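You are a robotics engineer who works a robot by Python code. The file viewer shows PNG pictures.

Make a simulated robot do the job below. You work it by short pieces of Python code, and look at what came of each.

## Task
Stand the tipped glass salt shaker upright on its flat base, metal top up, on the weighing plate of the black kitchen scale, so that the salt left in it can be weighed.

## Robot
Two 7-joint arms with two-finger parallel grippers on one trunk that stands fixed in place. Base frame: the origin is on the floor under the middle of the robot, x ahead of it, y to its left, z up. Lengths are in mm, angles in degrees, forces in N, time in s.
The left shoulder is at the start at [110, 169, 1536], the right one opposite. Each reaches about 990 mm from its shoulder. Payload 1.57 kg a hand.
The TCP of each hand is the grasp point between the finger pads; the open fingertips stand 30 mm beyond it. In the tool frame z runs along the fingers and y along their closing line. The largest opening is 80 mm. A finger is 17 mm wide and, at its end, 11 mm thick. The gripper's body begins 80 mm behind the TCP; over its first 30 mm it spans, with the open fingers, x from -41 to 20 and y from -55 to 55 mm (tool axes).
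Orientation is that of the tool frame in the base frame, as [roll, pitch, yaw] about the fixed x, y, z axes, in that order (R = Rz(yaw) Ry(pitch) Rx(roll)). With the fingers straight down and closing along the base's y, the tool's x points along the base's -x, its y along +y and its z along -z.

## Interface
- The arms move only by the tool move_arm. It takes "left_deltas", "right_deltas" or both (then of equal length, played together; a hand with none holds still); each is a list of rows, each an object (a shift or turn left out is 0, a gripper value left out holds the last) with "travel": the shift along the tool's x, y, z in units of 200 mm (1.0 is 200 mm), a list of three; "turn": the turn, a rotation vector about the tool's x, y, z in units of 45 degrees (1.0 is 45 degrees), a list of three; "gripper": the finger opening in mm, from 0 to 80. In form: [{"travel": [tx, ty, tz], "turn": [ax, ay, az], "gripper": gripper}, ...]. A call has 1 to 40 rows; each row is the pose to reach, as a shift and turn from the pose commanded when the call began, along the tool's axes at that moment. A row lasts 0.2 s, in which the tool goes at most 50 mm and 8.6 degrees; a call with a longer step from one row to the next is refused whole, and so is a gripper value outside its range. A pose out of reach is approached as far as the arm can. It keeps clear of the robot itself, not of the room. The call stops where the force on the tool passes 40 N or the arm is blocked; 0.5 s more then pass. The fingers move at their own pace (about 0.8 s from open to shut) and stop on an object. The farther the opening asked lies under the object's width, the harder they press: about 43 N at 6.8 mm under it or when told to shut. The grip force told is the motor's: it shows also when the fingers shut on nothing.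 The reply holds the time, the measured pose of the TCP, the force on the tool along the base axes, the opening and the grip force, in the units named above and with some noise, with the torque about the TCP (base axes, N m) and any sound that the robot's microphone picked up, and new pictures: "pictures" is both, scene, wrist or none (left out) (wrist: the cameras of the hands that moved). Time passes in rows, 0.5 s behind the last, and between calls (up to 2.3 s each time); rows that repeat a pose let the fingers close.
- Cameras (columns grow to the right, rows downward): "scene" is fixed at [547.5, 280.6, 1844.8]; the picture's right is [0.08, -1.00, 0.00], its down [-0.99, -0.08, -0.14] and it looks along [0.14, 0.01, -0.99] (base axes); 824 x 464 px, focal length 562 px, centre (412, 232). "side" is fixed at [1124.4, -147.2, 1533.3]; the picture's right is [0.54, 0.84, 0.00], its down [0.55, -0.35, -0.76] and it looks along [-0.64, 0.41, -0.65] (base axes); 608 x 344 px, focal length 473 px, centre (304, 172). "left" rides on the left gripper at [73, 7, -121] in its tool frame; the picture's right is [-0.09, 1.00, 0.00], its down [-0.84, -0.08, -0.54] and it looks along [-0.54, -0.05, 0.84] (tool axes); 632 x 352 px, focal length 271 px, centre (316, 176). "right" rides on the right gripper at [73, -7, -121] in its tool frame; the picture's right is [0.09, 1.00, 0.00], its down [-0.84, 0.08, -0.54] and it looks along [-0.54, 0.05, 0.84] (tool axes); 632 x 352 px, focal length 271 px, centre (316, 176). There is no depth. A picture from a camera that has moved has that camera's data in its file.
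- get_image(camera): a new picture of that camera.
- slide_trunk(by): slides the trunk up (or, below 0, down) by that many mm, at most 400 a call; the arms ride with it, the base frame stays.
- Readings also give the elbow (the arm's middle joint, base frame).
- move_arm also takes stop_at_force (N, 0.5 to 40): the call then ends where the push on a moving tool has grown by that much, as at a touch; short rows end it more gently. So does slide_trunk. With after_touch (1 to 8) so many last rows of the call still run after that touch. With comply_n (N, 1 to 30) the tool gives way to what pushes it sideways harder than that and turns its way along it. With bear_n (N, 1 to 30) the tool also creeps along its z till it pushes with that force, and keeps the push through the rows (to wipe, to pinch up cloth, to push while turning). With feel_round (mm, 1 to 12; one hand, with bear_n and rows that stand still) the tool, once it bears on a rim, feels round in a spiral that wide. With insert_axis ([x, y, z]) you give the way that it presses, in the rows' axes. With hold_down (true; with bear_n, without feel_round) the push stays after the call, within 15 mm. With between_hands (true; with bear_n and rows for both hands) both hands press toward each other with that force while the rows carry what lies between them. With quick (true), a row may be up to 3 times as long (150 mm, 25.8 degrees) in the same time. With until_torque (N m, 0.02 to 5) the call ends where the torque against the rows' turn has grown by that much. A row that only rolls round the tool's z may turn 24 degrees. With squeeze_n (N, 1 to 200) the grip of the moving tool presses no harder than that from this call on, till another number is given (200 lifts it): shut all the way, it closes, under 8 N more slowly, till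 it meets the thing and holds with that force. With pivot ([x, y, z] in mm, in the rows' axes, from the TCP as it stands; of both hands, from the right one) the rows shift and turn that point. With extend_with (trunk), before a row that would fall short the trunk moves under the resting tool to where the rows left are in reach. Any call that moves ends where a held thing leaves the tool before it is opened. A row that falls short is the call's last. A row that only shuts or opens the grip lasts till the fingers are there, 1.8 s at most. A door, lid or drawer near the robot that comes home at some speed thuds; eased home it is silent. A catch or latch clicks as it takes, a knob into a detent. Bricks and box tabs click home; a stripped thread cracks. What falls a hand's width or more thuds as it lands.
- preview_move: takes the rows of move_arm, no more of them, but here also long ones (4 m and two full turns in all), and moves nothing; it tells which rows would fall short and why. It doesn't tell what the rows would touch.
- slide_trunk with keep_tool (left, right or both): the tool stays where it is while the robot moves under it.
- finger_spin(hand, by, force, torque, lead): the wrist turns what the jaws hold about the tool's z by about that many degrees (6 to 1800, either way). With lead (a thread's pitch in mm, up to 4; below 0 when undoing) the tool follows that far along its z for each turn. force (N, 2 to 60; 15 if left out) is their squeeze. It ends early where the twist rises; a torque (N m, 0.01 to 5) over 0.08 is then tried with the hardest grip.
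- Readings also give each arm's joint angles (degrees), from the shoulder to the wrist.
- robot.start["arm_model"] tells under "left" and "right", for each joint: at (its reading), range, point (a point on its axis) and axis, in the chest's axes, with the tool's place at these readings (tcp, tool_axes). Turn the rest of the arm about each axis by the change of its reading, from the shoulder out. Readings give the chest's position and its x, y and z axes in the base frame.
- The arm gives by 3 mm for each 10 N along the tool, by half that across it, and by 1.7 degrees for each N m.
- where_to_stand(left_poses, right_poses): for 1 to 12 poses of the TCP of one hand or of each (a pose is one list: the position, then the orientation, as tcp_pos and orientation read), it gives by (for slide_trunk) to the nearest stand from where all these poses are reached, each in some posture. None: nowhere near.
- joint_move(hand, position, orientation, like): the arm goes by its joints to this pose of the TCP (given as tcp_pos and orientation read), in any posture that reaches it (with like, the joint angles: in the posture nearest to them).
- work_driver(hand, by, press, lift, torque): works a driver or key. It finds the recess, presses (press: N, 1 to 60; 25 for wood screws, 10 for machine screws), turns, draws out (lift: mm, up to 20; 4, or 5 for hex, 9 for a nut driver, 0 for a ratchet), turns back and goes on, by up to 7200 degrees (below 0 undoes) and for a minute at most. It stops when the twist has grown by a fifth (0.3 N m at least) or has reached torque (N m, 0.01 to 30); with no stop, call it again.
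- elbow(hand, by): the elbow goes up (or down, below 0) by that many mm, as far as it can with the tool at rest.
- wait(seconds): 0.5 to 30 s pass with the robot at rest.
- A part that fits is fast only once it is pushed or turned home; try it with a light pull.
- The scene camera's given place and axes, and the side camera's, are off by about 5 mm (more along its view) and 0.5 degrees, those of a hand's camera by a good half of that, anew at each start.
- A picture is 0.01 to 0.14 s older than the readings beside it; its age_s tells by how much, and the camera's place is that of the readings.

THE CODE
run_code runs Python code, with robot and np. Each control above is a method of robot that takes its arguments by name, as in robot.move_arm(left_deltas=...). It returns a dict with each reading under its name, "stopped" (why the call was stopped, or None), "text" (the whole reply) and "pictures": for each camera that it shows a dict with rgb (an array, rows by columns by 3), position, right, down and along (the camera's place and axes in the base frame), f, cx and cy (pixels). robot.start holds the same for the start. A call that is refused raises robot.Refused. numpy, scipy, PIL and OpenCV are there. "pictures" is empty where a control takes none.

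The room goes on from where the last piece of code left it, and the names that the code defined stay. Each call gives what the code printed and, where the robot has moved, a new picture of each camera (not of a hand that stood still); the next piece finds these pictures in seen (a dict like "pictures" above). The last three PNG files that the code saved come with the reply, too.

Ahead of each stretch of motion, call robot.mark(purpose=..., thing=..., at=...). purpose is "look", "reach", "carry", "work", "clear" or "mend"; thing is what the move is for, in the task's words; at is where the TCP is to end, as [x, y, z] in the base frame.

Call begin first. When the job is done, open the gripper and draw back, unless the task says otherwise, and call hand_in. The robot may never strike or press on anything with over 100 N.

Request:
begin()

```text
The code runs in /workdir/runs/start0.
t: 0.0
left_tcp_pos: [654.9, 169.2, 1254.0]
left_orientation: [-180.0, -0.1, 179.9]
left_contact_force: [-0.1, 0.1, -0.3]
left_moment: [0.02, -0.01, -0.02]
left_finger_gap: 79.9
left_gripper_force: 0.0
left_joint angles: [50.5, 37.4, -31.6, 3.5, -158.7, 37.6, -160.5]
left_elbow: [465.5, 233.9, 1487.8]
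right_tcp_pos: [608.2, -7.7, 1272.7]
right_orientation: [-180.0, -0.1, 180.0]
right_contact_force: [0.1, 0.0, -0.6]
right_moment: [0.01, -0.02, 0.03]
right_finger_gap: 79.8
right_gripper_force: 0.0
right_joint angles: [38.4, 37.4, -34.5, 5.7, 23.5, -39.6, 40.8]
right_elbow: [456.6, -133.6, 1494.7]
trunk travel left (down, up): [-850.0, 40.0]
chest position: [5.5, 0.2, 1450.6]
chest axes: [[1.0, 0.0, -0.0033], [0.0, 1.0, -0.0004], [0.0033, 0.0004, 1.0]]
at 0 s; pictures: scene, right, left, side
```

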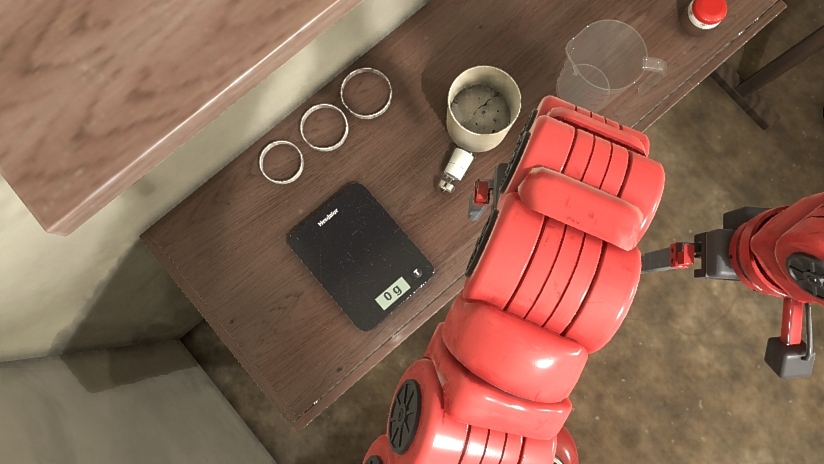

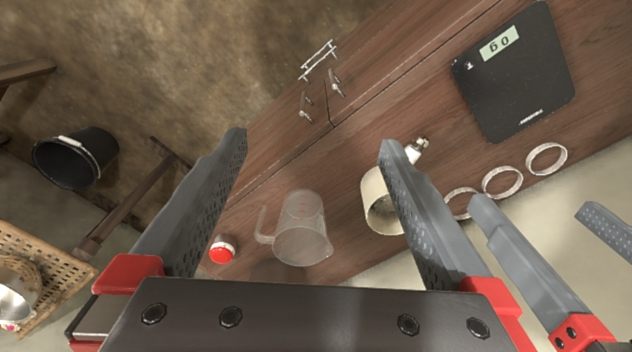

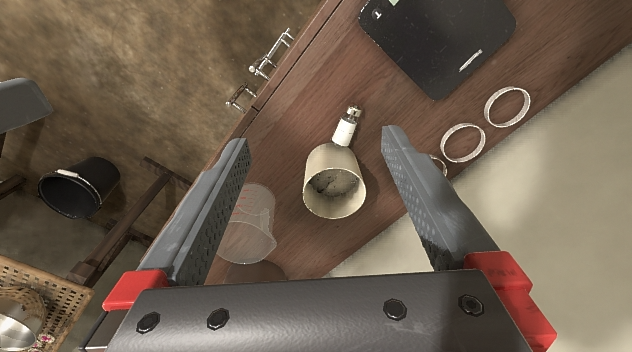

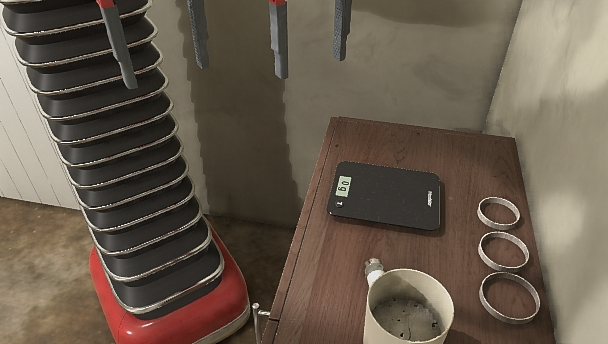

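```python
from PIL import Image
import cv2, json
S=robot.start
print(S.keys())
P=S['pictures']
for k,v in P.items():
    print(k,{a:b for a,b in v.items() if a!='rgb'})
def crop(p,box,s,name):
    im=Image.fromarray(np.asarray(p['rgb']).astype(np.uint8)).crop(box)
    im=im.resize((im.width*s,im.height*s),Image.BICUBIC); im.save(name)
crop(P['scene'],(410,120,510,220),9,'a.png')
crop(P['left'],(300,85,400,185),9,'b.png')
crop(P['side'],(330,230,430,330),9,'c.png')
print(json.dumps(S['arm_model'],default=lambda x:np.asarray(x).tolist()))
```

```text
dict_keys(['stopped', 'text', 't', 'left_tcp_pos', 'left_orientation', 'left_contact_force', 'left_moment', 'left_finger_gap', 'left_gripper_force', 'left_joint angles', 'left_elbow', 'right_tcp_pos', 'right_orientation', 'right_contact_force', 'right_moment', 'right_finger_gap', 'right_gripper_force', 'right_joint angles', 'right_elbow', 'trunk travel left (down, up)', 'chest position', 'chest axes', 'pictures', 'arm_model'])
scene {'position': array([ 547.5,  280.6, 1844.8]), 'right': array([ 0.0764, -0.9971,  0.    ]), 'down': array([-0.9872, -0.0756, -0.1403]), 'along': array([ 0.1399,  0.0107, -0.9901]), 'f': 562.2, 'cx': 412.0, 'cy': 232.0, 'age_s': 0.061}
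right {'position': array([ 535. ,  -15.6, 1394. ]), 'right': array([-0.0907,  0.9959,  0.    ]), 'down': array([0.8374, 0.0762, 0.5413]), 'along': array([ 0.539 ,  0.049 , -0.8409]), 'f': 271.2, 'cx': 316.0, 'cy': 176.0, 'age_s': 0.035}
left {'position': array([ 582.3,  176. , 1375.4]), 'right': array([ 9.200e-02,  9.957e-01, -5.000e-04]), 'down': array([ 0.8371, -0.0771,  0.5416]), 'along': array([ 0.5392, -0.0503, -0.8406]), 'f': 271.2, 'cx': 316.0, 'cy': 176.0, 'age_s': 0.024}
side {'position': array([1124.4, -147.2, 1533.3]), 'right': array([0.54  , 0.8417, 0.    ]), 'down': array([ 0.5489, -0.3522, -0.758 ]), 'along': array([-0.638 ,  0.4093, -0.6522]), 'f': 472.6, 'cx': 304.0, 'cy': 172.0, 'age_s': 0.112}
{"left": {"at": [50.5, 37.36, -31.59, 3.48, -158.68, 37.56, -160.52], "range": [[-141.0, 141.0], [-24.0, 37.0], [-36.0, 36.0], [-17.0, 37.0], [-164.0, 164.0], [-39.0, 39.0], [-172.0, 172.0]], "point": [[104.9, 168.8, 86.0], [162.9, 238.7, -59.7], [248.9, 295.7, -19.3], [462.1, 233.5, 39.6], [512.1, 215.8, 62.0], [645.3, 168.7, 23.4], [645.6, 168.7, -36.6]], "axis": [[-0.0033, -0.0004, 1.0], [2.3149, -1.9082, 0.007], [-0.4845, -0.581, 1.8514], [-0.7073, -3.6997, -1.3462], [-0.8676, 0.3079, -0.3905], [1.0012, 2.828, 0.0058], [-0.0058, 0.0, 1.0]], "slides": [false, false, false, false, false, false, false], "tcp": [646.5, 168.7, -191.6], "tool_axes": [[-1.0, 0.0002, -0.0058], [0.0002, 1.0, 0.0], [0.0058, 0.0, -1.0]]}, "right": {"at": [38.43, 37.35, -34.45, 5.66, 23.49, -39.57, 40.81], "range": [[-141.0, 141.0], [-24.0, 37.0], [-36.0, 36.0], [-17.0, 37.0], [-164.0, 164.0], [-39.0, 39.0], [-172.0, 172.0]], "point": [[104.9, -170.0, 85.9], [176.2, -226.1, -59.9], [272.6, -261.1, -20.1], [452.9, -134.7, 42.5], [491.0, -101.7, 70.4], [597.9, -9.5, 42.0], [598.3, -9.5, -18.0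]], "axis": [[0.0033, 0.0004, -1.0], [-1.8645, -2.3503, -0.0071], [0.5947, -0.4662, -1.8518], [1.8101, -3.278, 1.4065], [0.6613, 0.5729, 0.4842], [1.9604, -2.2708, 0.0094], [0.0054, 0.0005, -1.0]], "slides": [false, false, false, false, false, false, false], "tcp": [599.1, -9.4, -173.0], "tool_axes": [[-1.0, 0.0001, -0.0054], [0.0001, 1.0, 0.0005], [0.0054, 0.0005, -1.0]]}}
at 0 s; pictures: a.png, b.png, c.png
```

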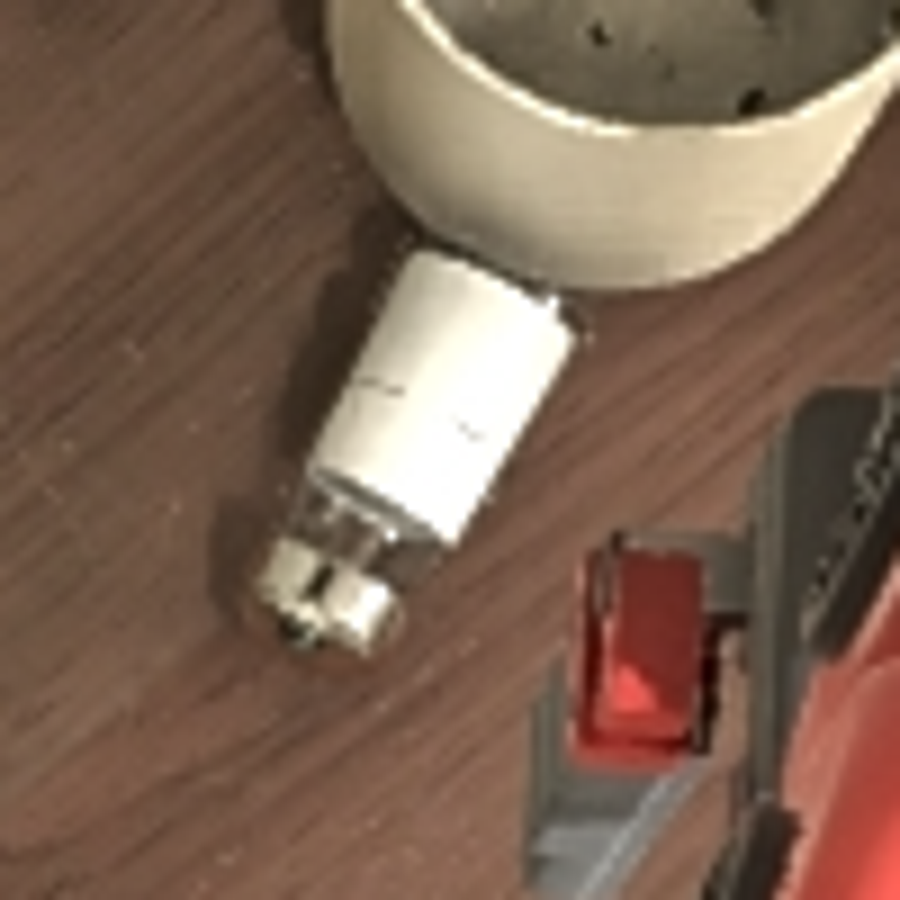

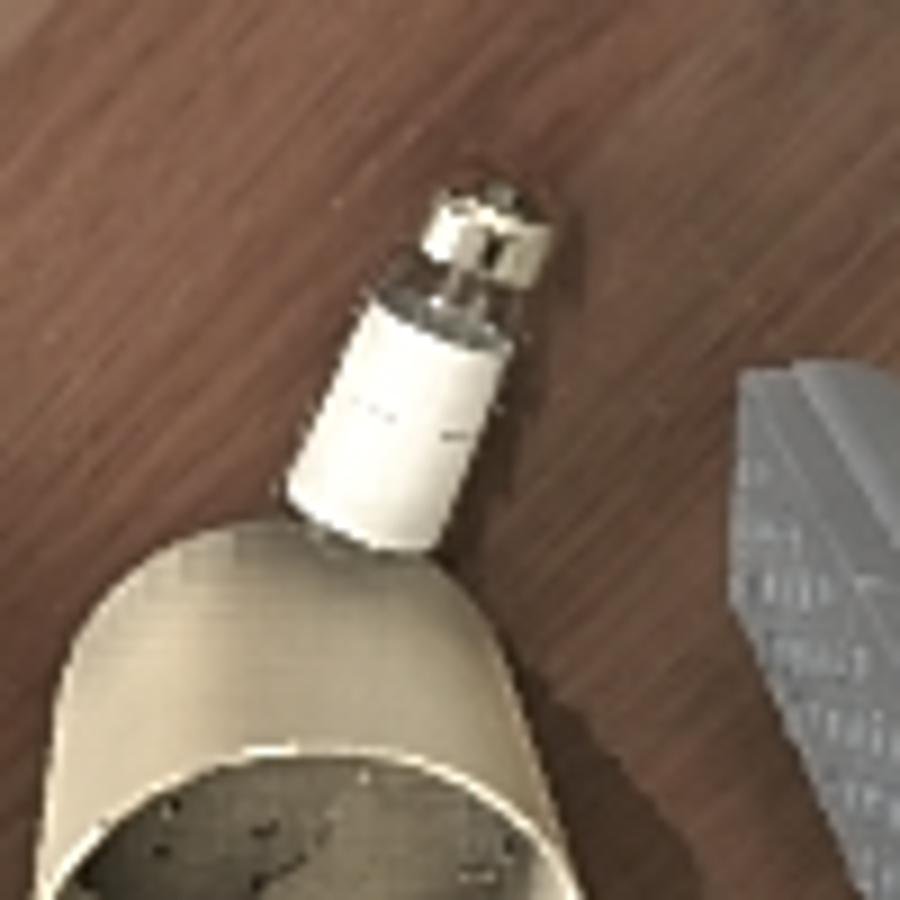

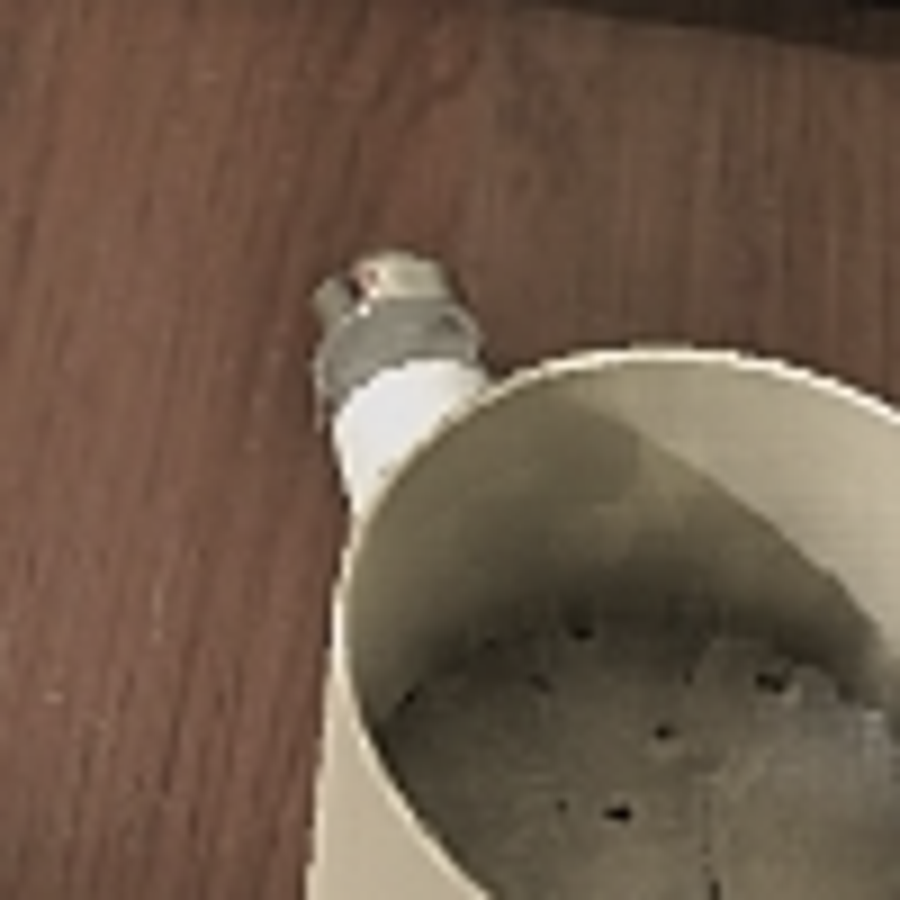

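```python
from scipy.spatial.transform import Rotation as Rot, Slerp
np.set_printoptions(precision=2,suppress=True,linewidth=160)
def ray(p,u,v):
    d=np.array(p['along'])+np.array(p['right'])*(u-p['cx'])/p['f']+np.array(p['down'])*(v-p['cy'])/p['f']
    return np.array(p['position'],float),d/np.linalg.norm(d)
def tri(obs):
    A=np.zeros((3,3));b=np.zeros(3)
    rs=[ray(*o) for o in obs]
    for o,d in rs:
        M=np.eye(3)-np.outer(d,d);A+=M;b+=M@o
    x=np.linalg.solve(A,b)
    return x,np.array([np.linalg.norm(np.cross(x-o,d)) for o,d in rs])
def onz(p,u,v,z):
    o,d=ray(p,u,v);return o+d*(z-o[2])/d[2]
def proj(p,X):
    d=np.asarray(X,float)-p['position']
    z=d@p['along']
    return np.stack([p['cx']+p['f']*(d@p['right'])/z,p['cy']+p['f']*(d@p['down'])/z],-1)
crop(P['scene'],(275,170,445,340),6,'a.png')
crop(P['left'],(345,0,535,130),6,'b.png')
crop(P['side'],(315,140,455,250),8,'c.png')
```

```text
at 0 s; pictures: a.png, b.png, c.png
```

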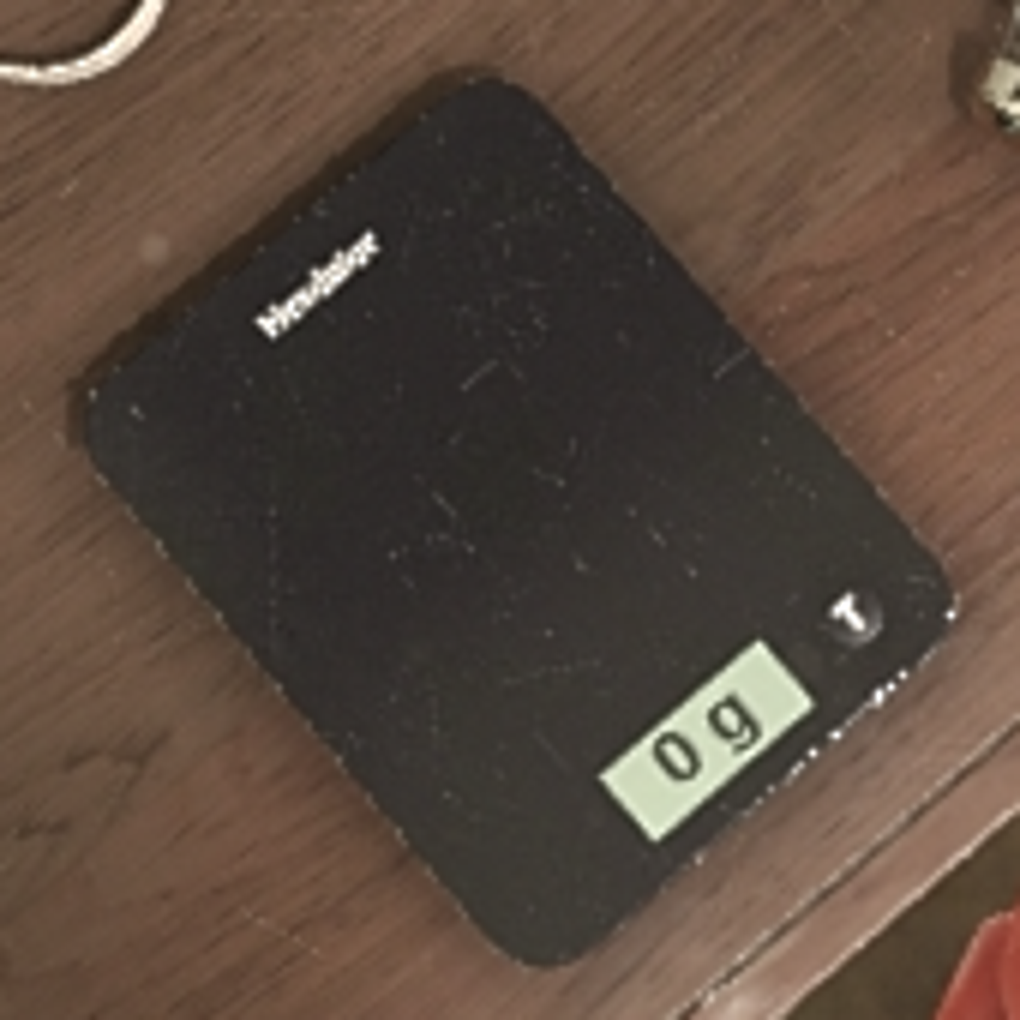

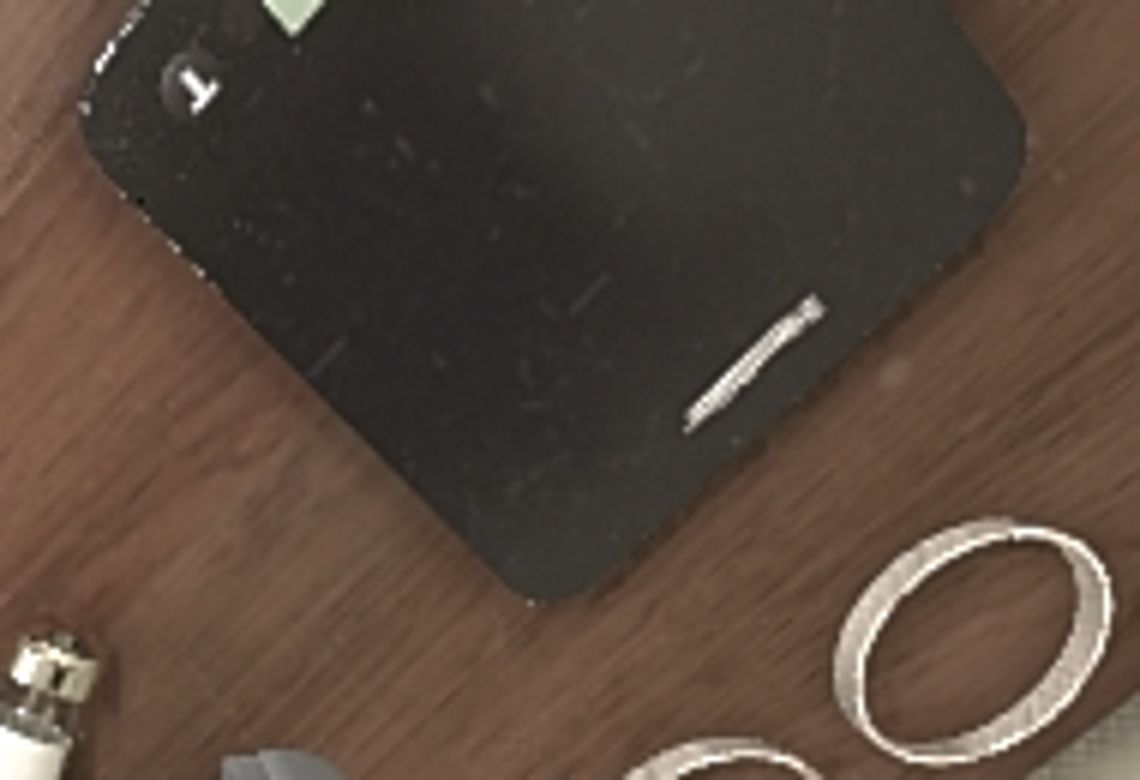

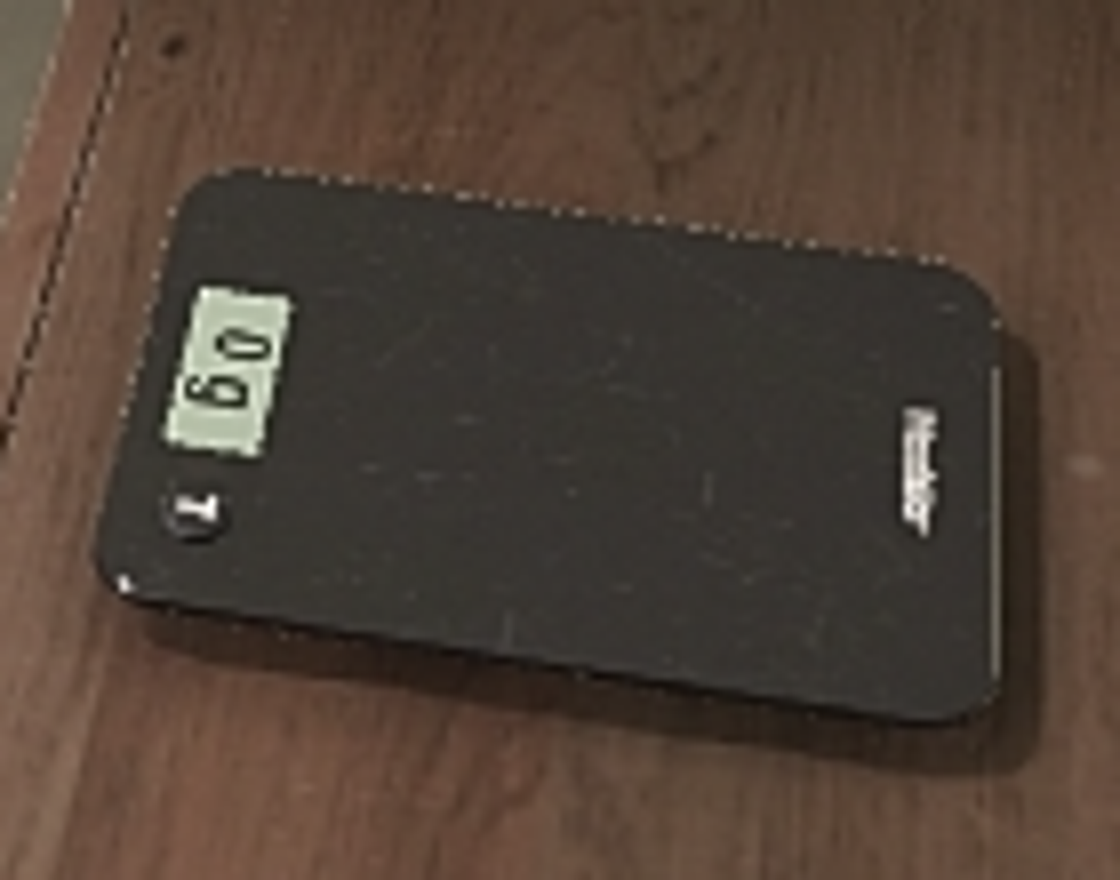

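```python
crop(P['right'],(350,0,590,240),5,'d.png')
crop(P['scene'],(420,50,560,200),7,'e.png')
crop(P['left'],(280,90,400,230),7,'f.png')
```

```text
at 0 s; pictures: d.png, e.png, f.png
```

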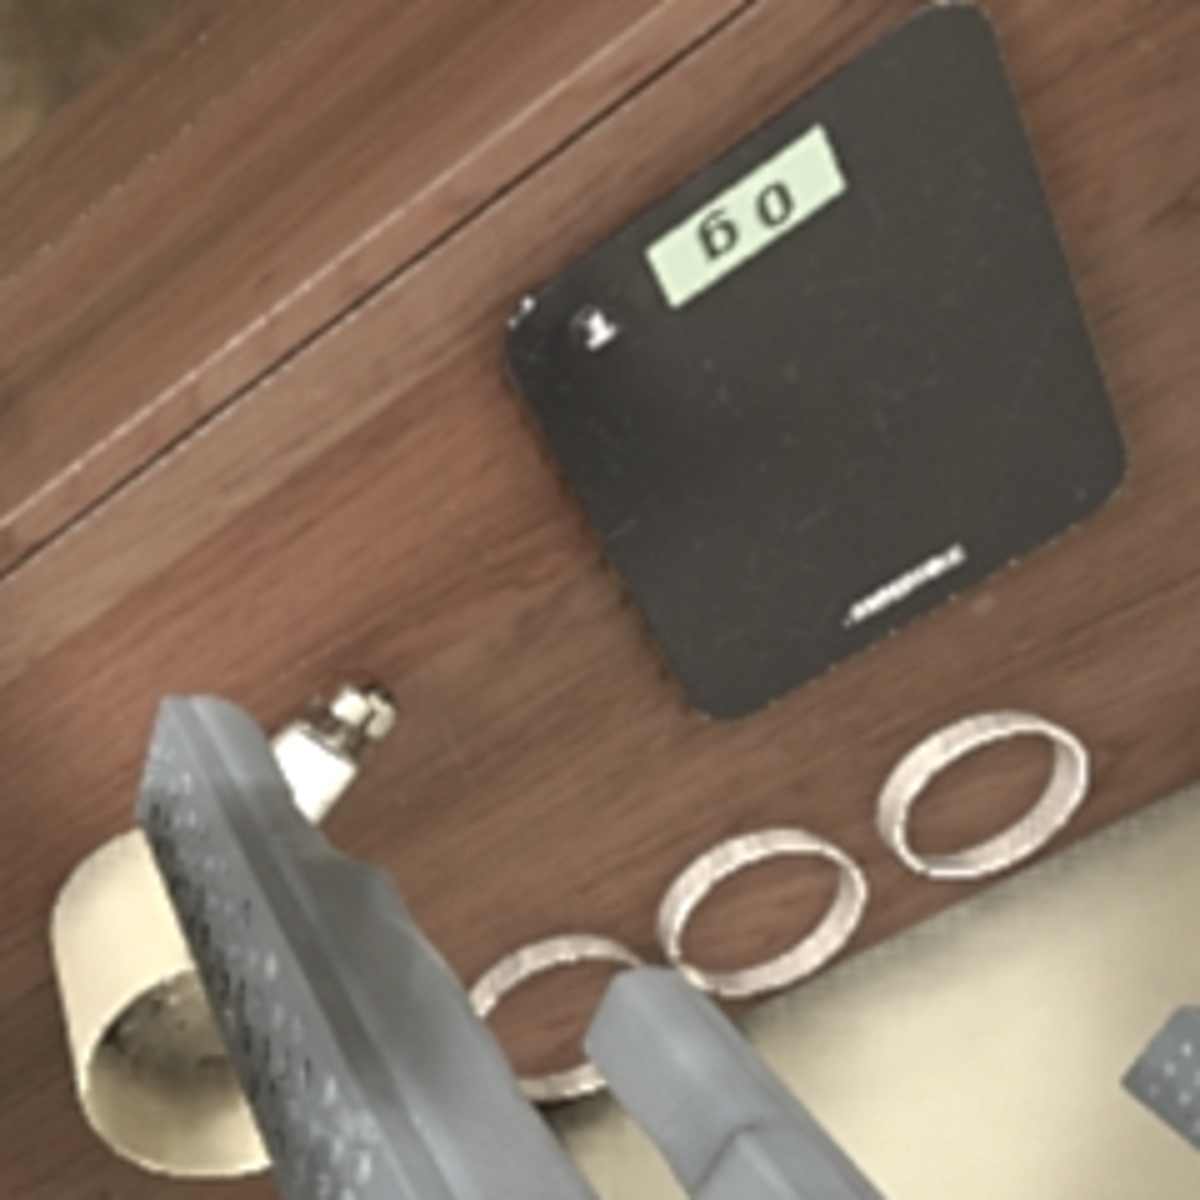

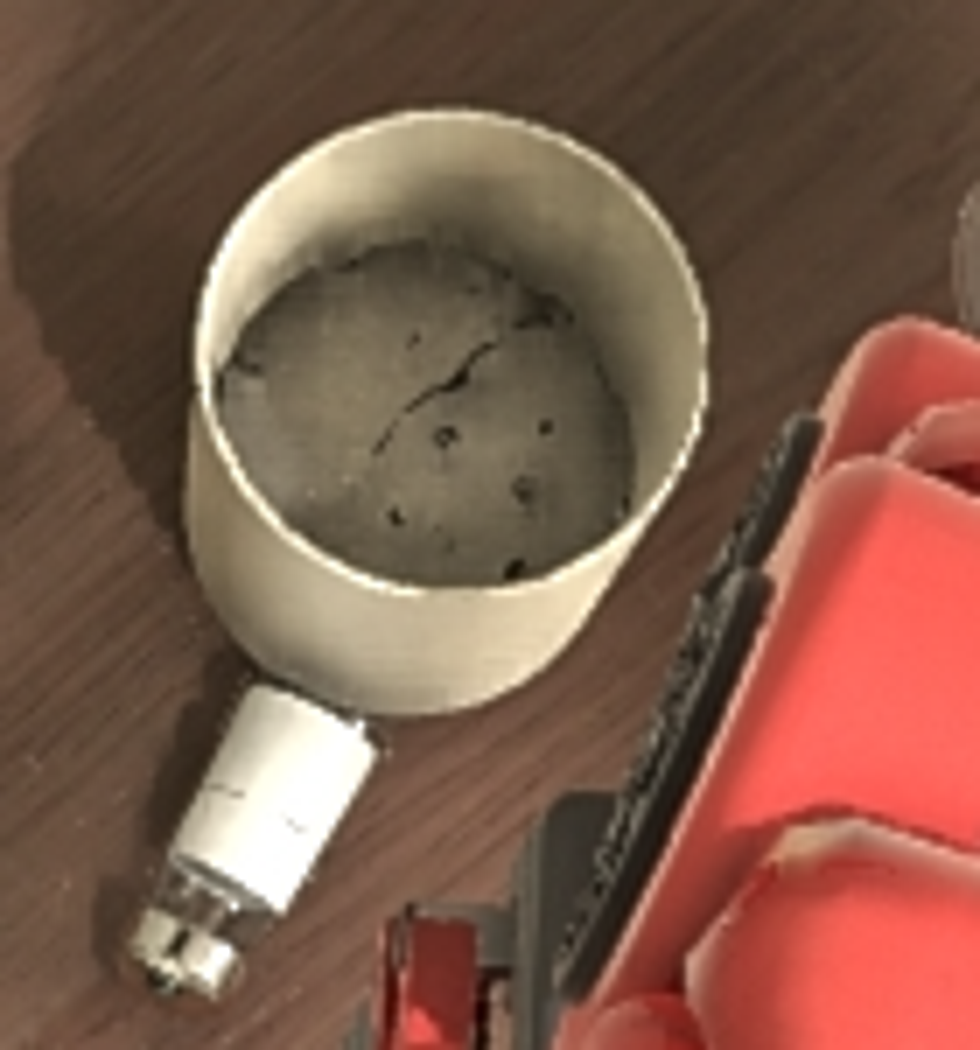

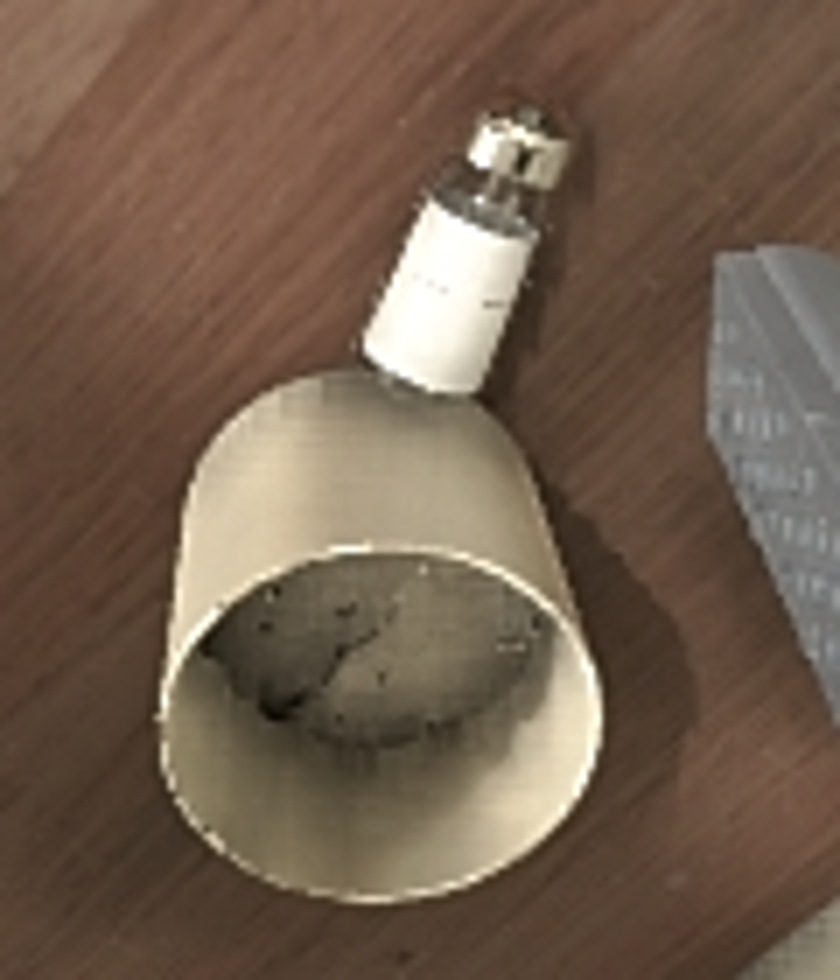

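```python
from scipy.optimize import least_squares
sc=lambda x,y:('scene',275+x/6,170+y/6)
lf=lambda x,y:('left',345+x/6,y/6)
sd=lambda x,y:('side',315+x/8,140+y/8)
rt=lambda x,y:('right',350+x/5,y/5)
F={
'dTR':[sc(761,640),lf(293,38),sd(260,458),rt(673,309)],
'dBR':[sc(817,705),sd(164,444),rt(645,250)],
'dBL':[sc(654,843),sd(201,286),rt(821,123)],
'dTL':[sc(598,777),sd(294,296),rt(847,186)],
'T':[sc(849,611),lf(198,90),sd(196,508),rt(597,329)],
'logo':[sc(318,285),lf(754,363),sd(918,470),rt(906,586)],
'spot':[sc(153,247),lf(893,372),sd(1083,464),rt(983,603)],
'fleck':[sc(136,410),lf(967,184),rt(1081,488)],
'scr':[sc(481,375),lf(590,294),sd(709,488)],
'scr2':[sc(732,364),lf(329,358),sd(510,628),rt(622,530)],
}
for k,o in F.items():
    print(k,*tri([(P[c],u,v) for c,u,v in o]))
cams=['scene','side','left','right']
def adj(p,x):
    R=Rot.from_rotvec(np.radians(x[3:])).as_matrix()
    q=dict(p);q['position']=p['position']+x[:3]
    for a in('right','down','along'):q[a]=R@p[a]
    return q
keys=list(F)
X0=np.array([tri([(P[c],u,v) for c,u,v in F[k]])[0] for k in keys])
sig={'scene':(4,.4),'side':(4,.4),'left':(2,.22),'right':(2,.22)}
def res(x):
    r=[];Q={c:adj(P[c],x[6*i:6*i+6]) for i,c in enumerate(cams)}
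    for i,c in enumerate(cams): r+=list(x[6*i:6*i+3]/sig[c][0])+list(x[6*i+3:6*i+6]/sig[c][1])
    X=x[24:].reshape(-1,3)
    for k,xx in zip(keys,X):
        for c,u,v in F[k]: r+=list((proj(Q[c],xx)-[u,v])/.4)
    return np.array(r)
so=least_squares(res,np.r_[np.zeros(24),X0.ravel()])
print(so.x[:24].reshape(4,6),so.cost)
Q={c:adj(P[c],so.x[6*i:6*i+6]) for i,c in enumerate(cams)}
for k,xx in zip(keys,so.x[24:].reshape(-1,3)):print(k,xx)
s2=lambda x,y:(Q['scene'],410+x/9,120+y/9)
l2=lambda x,y:(Q['left'],300+x/9,85+y/9)
d2=lambda x,y:(Q['side'],330+x/9,230+y/9)
r2=lambda x,y:(Q['right'],350+x/5,y/5)
print('cap',*tri([s2(327,600),l2(488,240),d2(383,305),r2(364,711)]))
print('white top mid',*tri([s2(380,508),l2(440,325)]))
print('white bot mid',*tri([s2(492,295),l2(360,520)]))
print('white corners',*tri([s2(310,467),l2(507,352)]),*tri([s2(450,548),l2(372,298)]),*tri([s2(413,253),l2(437,545)]),*tri([s2(574,335),l2(285,490)]))
```

```text
dTR [599.98 296.75 876.81] [8.07 0.81 4.59 4.34]
dBR [582.51 279.68 876.25] [7.99 4.58 4.94]
dBL [539.6  322.52 876.68] [8.52 4.95 5.37]
dTL [556.87 340.   877.61] [8.51 5.01 5.4 ]
T [609.04 271.43 879.86] [9.3  0.39 5.51 5.16]
logo [691.91 433.55 876.28] [8.63 1.05 5.17 4.03]
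spot [701.93 485.66 858.27] [9.38 2.07 5.52 4.72]
fleck [654.5  492.67 857.04] [5.77 1.28 4.78]
scr [670.04 383.49 881.11] [7.52 3.   4.72]
scr2 [679.24 311.67 876.86] [7.69 0.65 4.58 4.46]
[[-1.74 -1.02 -0.52 -0.35  0.29  0.25]
 [ 2.16 -0.74  0.34 -0.04 -0.31 -0.03]
 [-0.45 -0.98  0.62 -0.01  0.03  0.11]
 [ 0.35  1.42 -0.57  0.09  0.01 -0.2 ]] 10.981169320989531
dTR [599.37 296.07 872.93]
dBR [581.93 278.66 872.44]
dBL [538.94 321.56 872.9 ]
dTL [556.31 339.03 873.87]
T [608.56 270.79 875.72]
logo [691.62 433.24 872.82]
spot [701.77 485.39 854.64]
fleck [649.99 482.35 871.5 ]
scr [668.83 383.35 873.24]
scr2 [679.04 311.04 872.99]
cap [761.78 230.3  879.65] [0.87 0.78 1.41 0.13]
white top mid [783.38 221.32 871.24] [0.5 0.5]
white bot mid [827.95 202.15 872.4 ] [0.7 0.7]
white corners [790.19 235.66 872.77] [0.62 0.62] [776.99 206.92 868.67] [0.38 0.38] [833.74 218.83 876.85] [0.45 0.45] [822.91 185.25 864.9 ] [0.06 0.06]
at 0 s; pictures: none, as the robot has not moved
```

```python
e=lambda x,y:(420+x/7,50+y/7); f_=lambda x,y:(280+x/7,90+y/7); c_=lambda x,y:(330+x/9,230+y/9)
rim={'scene':[e(450,111),e(706,350),e(450,591),e(200,340),e(270,178),e(640,520),e(280,525)],
'left':[f_(380,548),f_(601,715),f_(380,900),f_(163,730),f_(215,612)],
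'side':[c_(660,353),c_(342,610),c_(490,390),c_(880,410),c_(400,800)]}
def rr(x):
    return np.array([np.linalg.norm(onz(Q[c],u,v,x[2])[:2]-x[:2])-x[3] for c in rim for u,v in rim[c]])
s=least_squares(rr,[890,165,960,55]);print('pot',s.x,s.fun); pot=s.x
for uv in [(140,237),(430,0),(298,430),(786,5)]:print('table',onz(Q['scene'],*uv,855))
for xy in [(497,55),(70,425),(530,990),(980,605)]:print('scale',onz(Q['scene'],*sc(*xy)[1:],873))
M=S['arm_model']['left']
q0=np.array(M['at']);rng=np.array(M['range'])
def fk(q,pts=False):
    R=np.eye(3);t=np.zeros(3);out=[]
    for i in range(7):
        p=np.array(M['point'][i]);Ri=Rot.from_rotvec(np.array(M['axis'][i])*np.radians(q[i]-q0[i])).as_matrix()
        out.append(R@p+t)
        t=R@(p-Ri@p)+t;R=R@Ri
    if pts:return np.array(out)
    return R@np.array(M['tcp'])+t,R@np.array(M['tool_axes']).T
a=np.array([-.918,.395,0]);a/=np.linalg.norm(a);Z=np.array([0,0,1.])
def Rgrasp(a,th):
    th=np.radians(th);z=-Z*np.cos(th)-a*np.sin(th);x=a*np.cos(th)-Z*np.sin(th)
    return np.c_[x,np.cross(z,x),z]
def Rplace(psi,th):
    h=np.array([np.cos(np.radians(psi)),np.sin(np.radians(psi)),0]);th=np.radians(th)
    z=h*np.cos(th)-Z*np.sin(th);x=Z*np.cos(th)+h*np.sin(th)
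    return np.c_[x,np.cross(z,x),z]
eul=lambda R:Rot.from_matrix(R).as_euler('xyz',degrees=True)
RM=lambda o:Rot.from_euler('xyz',o,degrees=True).as_matrix()
G=np.array([795,216,874.]);PL=np.array([638,379,873+40.])
for th in(35,40):
  Rg=Rgrasp(a,th);pg=G-18*Rg[:,2]
  print(th,pg,eul(Rg),robot.where_to_stand(left_poses=[list(map(float,np.r_[pg,eul(Rg)]))])['text'])
  for psi in(20,45,70,90,110,157,-20,-60):
    Rp=Rplace(psi,th);pp=PL-18*Rp[:,2]
    print(psi,robot.where_to_stand(left_poses=[list(map(float,np.r_[pg,eul(Rg)])),list(map(float,np.r_[pp,eul(Rp)])),list(map(float,np.r_[pp-80*Rp[:,2],eul(Rp)]))])['text'])
```

```text
pot [891.86 182.38 963.71  59.28] [-0.09 -1.06 -1.59  0.76  1.34 -1.07 -0.1  -0.1  -0.82 -0.29  0.41  0.9   0.43  1.27  1.46 -1.35 -0.09]
table [632.25 763.56 855.  ]
table [1122.37  286.59  855.  ]
table [327.52 449.77 855.  ]
table [1168.88 -383.7   855.  ]
scale [763.97 387.56 873.  ]
scale [644.75 500.47 873.  ]
scale [495.04 352.86 873.  ]
scale [614.19 233.84 873.  ]
35 [785.52 220.08 888.74] [-180.     35.    156.72] by: -300.0
20 by: -100.0
45 by: -300.0
70 by: -300.0
90 by: -100.0
110 by: None
157 by: None
-20 by: -300.0
-60 by: -300.0
40 [784.37 220.57 887.79] [-180.     40.    156.72] by: -300.0
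20 by: -400.0
45 by: -200.0
70 by: -200.0
90 by: -200.0
110 by: None
157 by: None
-20 by: -200.0
-60 by: -300.0
at 0 s; pictures: scene, side
```

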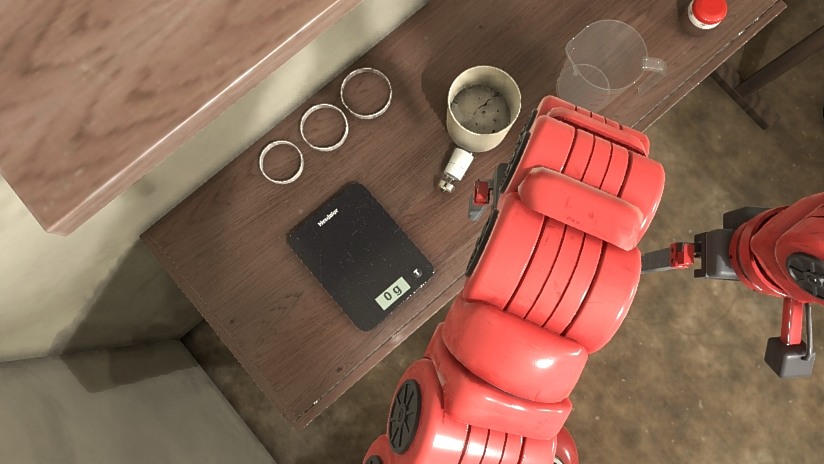

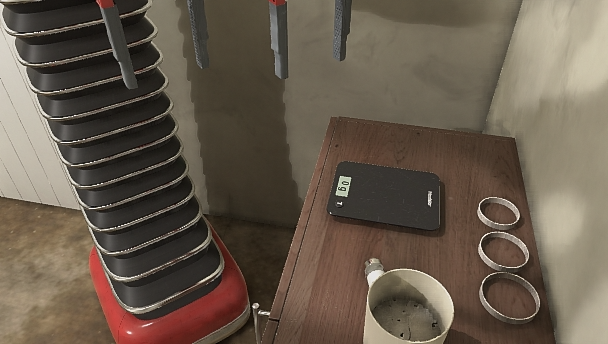

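```python
def mkrows(p0,R0,poses,grips=None):
    rows=[]
    for i,(p,R) in enumerate(poses):
        r={'travel':[float(v) for v in R0.T@(p-p0)/200],'turn':[float(v) for v in Rot.from_matrix(R0.T@R).as_rotvec(degrees=True)/45]}
        if grips is not None and grips[i] is not None:r['gripper']=float(grips[i])
        rows.append(r)
    return rows
def lerp(A,B,s):
    return A[0]+(B[0]-A[0])*s, A[1]@Rot.from_rotvec(Rot.from_matrix(A[1].T@B[1]).as_rotvec()*s).as_matrix()
p0=np.array(S['left_tcp_pos']);R0=RM(S['left_orientation'])
C=np.array(S['chest position']);CA=np.array(S['chest axes']).T
print(C+CA@fk(q0)[0])
sca=np.linalg.norm(np.array(M['axis']),axis=1)
def ik(p,R,dz,qi,w=.02):
    pc=CA.T@(p-C-[0,0,dz]);Rc=CA.T@R
    def r(q):
        pp,RR=fk(q)
        return np.r_[pp-pc,3*Rot.from_matrix(RR@Rc.T).as_rotvec(degrees=True),w*(q-qi)*sca]
    s=least_squares(r,np.clip(qi,rng[:,0]+.01,rng[:,1]-.01),bounds=(rng[:,0],rng[:,1]),max_nfev=40)
    return s.x,np.linalg.norm(s.fun[:6])
for dz in(-200,-300):
  th=38
  Rg=Rgrasp(a,th);pg=G-18*Rg[:,2]
  A=(p0+[0,0,dz],R0);B=(pg-90*Rg[:,2],Rg);Cg=(pg,Rg);L=(pg-60*Rg[:,2],Rg)
  path=[lerp(A,B,s) for s in np.linspace(0,1,7)[1:]]+[Cg,L]
  q=q0.copy()
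  for p,R in path:
      q,er=ik(p,R,dz,q);print(dz,q,round(er,1))
  for psi in(20,45,70):
    Rp=Rplace(psi,th);pp=PL-18*Rp[:,2]
    U=(pp+[0,0,50],Rp)
    p2=[lerp(L,U,s) for s in np.linspace(0,1,11)[1:]]+[(pp,Rp),(pp-80*Rp[:,2],Rp)]
    qq=q.copy();ers=[]
    for p,R in p2:
        qq,er=ik(p,R,dz,qq);ers.append(er)
    print('psi',psi,qq,np.array(ers))
    print(robot.preview_move(left_deltas=mkrows(A[0],R0,path+p2))['text'])
```

```text
[ 651.37  168.82 1256.8 ]
-200 [  54.99   36.44  -33.85    3.69 -161.39   34.99 -165.31] 0.0
-200 [  59.73   36.    -36.      3.29 -162.36   31.8  -170.49] 0.0
-200 [  59.81   35.82  -36.      1.94 -164.     28.45 -172.  ] 14.5
-200 [  58.88   36.66  -36.     -0.69 -164.     23.41 -172.  ] 31.9
-200 [  57.99   37.    -36.     -3.35 -164.     17.84 -172.  ] 48.4
-200 [  57.15   37.    -36.     -5.92 -164.     12.12 -172.  ] 65.4
-200 [  52.8    33.8   -32.57   -6.49 -164.      9.81 -172.  ] 107.2
-200 [  56.6    36.44  -36.     -6.4  -164.     10.83 -172.  ] 73.9
psi 20 [  47.36   37.    -36.     -2.37 -164.     39.   -172.  ] [105.35 145.19 187.84 230.93 273.62 315.7  357.08 397.66 438.01 478.53 484.75 466.64]
left hand would fall short: row 2, 3, 4, 5, 6, 7, 8, 9, 10, 11, 12, 13, 14, 15, 16, 17, 18, 19, 20 (row 2: joint 3, 5 at its end (1 is at the shoulder); short by 11.0 mm and 4.0 degrees; the last pose is in reach with the trunk moved by -200.0 mm; with extend_with the robot looks for a place from which the rows are in reach)
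psi 45 [  48.83   37.    -36.     -1.69 -164.     39.   -172.  ] [ 99.82 132.68 167.83 203.41 238.85 273.96 308.65 342.8  376.84 411.36 418.3  390.86]
left hand would fall short: row 2, 3, 4, 5, 6, 7, 8, 9, 10, 11, 12, 13, 14, 15, 16, 17, 18, 19, 20 (row 2: joint 3, 5 at its end (1 is at the shoulder); short by 11.0 mm and 4.0 degrees; another posture of the arm reaches the last pose; with extend_with the robot looks for a place from which the rows are in reach)
psi 70 [  51.74   37.    -36.     -0.57 -164.     39.   -172.  ] [ 94.17 119.91 147.68 176.07 204.62 233.14 261.53 289.67 317.73 346.52 354.59 322.69]
left hand would fall short: row 2, 3, 4, 5, 6, 7, 8, 9, 10, 11, 12, 13, 14, 15, 16, 17, 18, 19, 20 (row 2: joint 3, 5 at its end (1 is at the shoulder); short by 11.0 mm and 4.0 degrees; another posture of the arm reaches the last pose; with extend_with the robot looks for a place from which the rows are in reach)
-300 [  54.84   37.    -33.23    4.24 -159.51   35.97 -164.92] 0.0
-300 [  60.03   36.85  -35.18    4.89 -159.26   34.17 -169.22] 0.0
-300 [  62.91   36.42  -36.      5.32 -160.04   32.63 -172.  ] 7.5
-300 [  63.69   36.32  -36.      5.23 -161.02   31.01 -172.  ] 24.4
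-300 [  64.19   36.44  -36.      4.79 -161.97   28.94 -172.  ] 41.0
-300 [  64.22   36.68  -36.      3.96 -163.37   26.29 -172.  ] 57.1
-300 [  57.93   36.95  -36.     -2.94 -164.     14.67 -172.  ] 66.3
-300 [  61.68   37.    -36.      1.12 -164.     21.73 -172.  ] 55.4
psi 20 [  53.46   37.    -36.      0.74 -164.     39.   -172.  ] [ 92.46 132.99 174.32 215.82 257.25 299.44 342.97 387.29 432.   476.73 476.13 472.62]
left hand would fall short: row 3, 4, 5, 6, 7, 8, 9, 10, 11, 12, 13, 14, 15, 16, 17, 18, 19, 20 (row 3: joint 3, 5 at its end (1 is at the shoulder); short by 16.0 mm and 8.0 degrees; the last pose is in reach with the trunk moved by -100.0 mm; with extend_with the robot looks for a place from which the rows are in reach)
psi 45 [  53.17   37.    -36.      0.76 -164.     39.   -172.  ] [ 85.57 118.85 153.13 187.78 222.55 258.35 295.7  333.93 372.58 411.27 409.23 397.32]
left hand would fall short: row 3, 4, 5, 6, 7, 8, 9, 10, 11, 12, 13, 14, 15, 16, 17, 18, 19, 20 (row 3: joint 3, 5 at its end (1 is at the shoulder); short by 16.0 mm and 8.0 degrees; another posture of the arm reaches the last pose; with extend_with the robot looks for a place from which the rows are in reach)
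psi 70 [  55.3    37.    -36.      1.74 -164.     39.   -172.  ] [ 78.68 104.77 132.1  160.08 188.39 217.8  249.04 281.37 314.28 347.37 344.26 328.21]
left hand would fall short: row 3, 4, 5, 6, 7, 8, 9, 10, 11, 12, 13, 14, 15, 16, 17, 18, 19, 20 (row 3: joint 3, 5 at its end (1 is at the shoulder); short by 16.0 mm and 8.0 degrees; another posture of the arm reaches the last pose; with extend_with the robot looks for a place from which the rows are in reach)
at 0 s; pictures: scene, side
```

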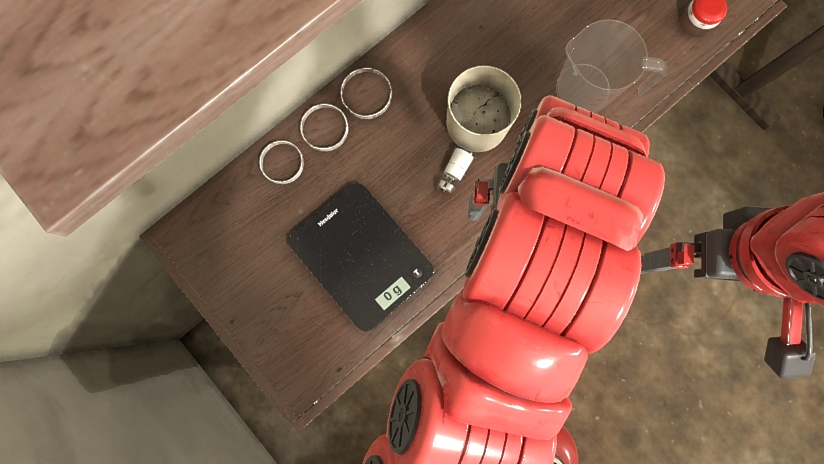

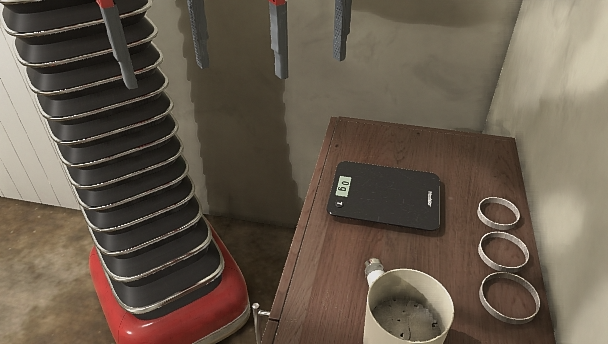

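```python
import time
def rod(ax,an):
    K=np.array([[0,-ax[2],ax[1]],[ax[2],0,-ax[0]],[-ax[1],ax[0],0]]);return np.eye(3)+np.sin(an)*K+(1-np.cos(an))*K@K
class Arm:
    def __init__(s,h):
        m=S['arm_model'][h];s.q0=np.array(m['at']);s.rng=np.array(m['range']);s.pt=np.array(m['point']);ax=np.array(m['axis']);s.sc=np.linalg.norm(ax,axis=1);s.ax=ax/s.sc[:,None];s.tcp=np.array(m['tcp']);s.T=np.array(m['tool_axes']).T
        s.p0=np.array(S[h+'_tcp_pos']);s.R0=RM(S[h+'_orientation'])
    def fk(s,q):
        R=np.eye(3);t=np.zeros(3);ps=[];ws=[]
        for i in range(7):
            p=s.pt[i];Ri=rod(s.ax[i],s.sc[i]*np.radians(q[i]-s.q0[i]))
            ps.append(R@p+t);ws.append(R@s.ax[i]);t=R@(p-Ri@p)+t;R=R@Ri
        return R@s.tcp+t,R@s.T,np.array(ps),np.array(ws)
    def ik(s,p,R,dz,qi):
        pc=CA.T@(p-C-[0,0,dz]);Rc=CA.T@R;q=np.clip(qi,s.rng[:,0],s.rng[:,1])
        for it in range(15):
            pp,RR,ps,ws=s.fk(q)
            er=np.r_[pc-pp,170*cv2.Rodrigues(Rc@RR.T)[0].ravel()]
            if np.linalg.norm(er)<.1:break
            J=np.r_[np.cross(ws,pp-ps).T,170*ws.T];free=np.ones(7)
            for k in range(4):
                Jf=J*free;d=Jf.T@np.linalg.solve(Jf@Jf.T+100*np.eye(6),er)
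                bad=((q<=s.rng[:,0])&(d<0))|((q>=s.rng[:,1])&(d>0))
                if not bad.any():break
                free[bad]=0
            d*=min(1,.25/max(abs(d).max(),1e-9))
            q=np.clip(q+np.degrees(d)/s.sc,s.rng[:,0],s.rng[:,1])
        return q,np.linalg.norm(er)
AR={h:Arm(h) for h in('left','right')}
FL=np.diag([-1,-1,1.])
rz=lambda d:rod([0,0,1],np.radians(d))
psa=np.degrees(np.arctan2(a[1],a[0]))
def carryR(Rg,a,s,dpsi):
    ax=np.cross(a,Z);return rz(dpsi*s)@rod(ax,np.pi/2*s)@Rg
t0=time.time()
for h in AR:
 arm=AR[h]
 for yaw in(psa-180,psa,psa-360):
  for dz in(-200,-300,-380):
   for th in (35,45):
    ax=np.cross(-Z,-a)
    Rs=lambda s:rod(ax,np.radians(th)*s)@rz(yaw*s)@arm.R0
    Rg=Rs(1);pg=G-18*Rg[:,2];pA=arm.p0+[0,0,dz];pB=pg-80*Rg[:,2]
    path=[(pA+(pB-pA)*s,Rs(s)) for s in np.linspace(0,1,13)[1:]]+[(pg,Rg),(pg-50*Rg[:,2],Rg)]
    q=arm.q0.copy();me=0
    for p,R in path:q,er=arm.ik(p,R,dz,q);me=max(me,er)
    if me>3: print(h,round(yaw),dz,th,'fail',round(me));continue
    ok=[]
    for psi in(-40,-20,0,20,45,60,75,90):
     for dp in(psi-psa,psi-psa+360):
      Rp=carryR(Rg,a,1,dp);pp=PL-18*Rp[:,2];pL=path[-1][0]
      p2=[(pL+(pp+[0,0,45]-pL)*s,carryR(Rg,a,s,dp)) for s in np.linspace(0,1,15)[1:]]+[(pp,Rp),(pp-80*Rp[:,2],Rp)]
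      qq=q.copy()
      for p,R in p2:
        qq,er=arm.ik(p,R,dz,qq)
        if er>3:break
      else: ok.append((psi,round(dp),qq.round().astype(int).tolist()))
    print(h,round(yaw),dz,th,q.round());[print('     ',o) for o in ok]
print(time.time()-t0)
```

```text
left -23 -200 35 fail 113
left -23 -200 45 fail 111
left -23 -300 35 fail 68
left -23 -300 45 fail 75
left -23 -380 35 fail 61
left -23 -380 45 fail 51
left 157 -200 35 [  48.   31.  -23.   -3. -158.   16.  -36.]
left 157 -200 45 [  59.   29.  -28.   -4. -151.   12.  -46.]
left 157 -300 35 [  59.   34.  -30.    1. -156.   23.  -22.]
left 157 -300 45 fail 9
left 157 -380 35 [  61.   36.  -30.    6. -154.   29.  -15.]
left 157 -380 45 fail 7
left -203 -200 35 fail 516
left -203 -200 45 fail 517
left -203 -300 35 fail 563
left -203 -300 45 fail 562
left -203 -380 35 fail 440
left -203 -380 45 fail 410
right -23 -200 35 fail 101
right -23 -200 45 fail 102
right -23 -300 35 fail 91
right -23 -300 45 fail 86
right -23 -380 35 fail 81
right -23 -380 45 fail 79
right 157 -200 35 fail 101
right 157 -200 45 fail 103
right 157 -300 35 fail 92
right 157 -300 45 fail 85
right 157 -380 35 fail 81
right 157 -380 45 fail 77
right -203 -200 35 fail 230
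right -203 -200 45 fail 186
right -203 -300 35 fail 198
right -203 -300 45 fail 167
right -203 -380 35 fail 182
right -203 -380 45 fail 153
1.7509949207305908
at 0 s; pictures: none, as the robot has not moved
```

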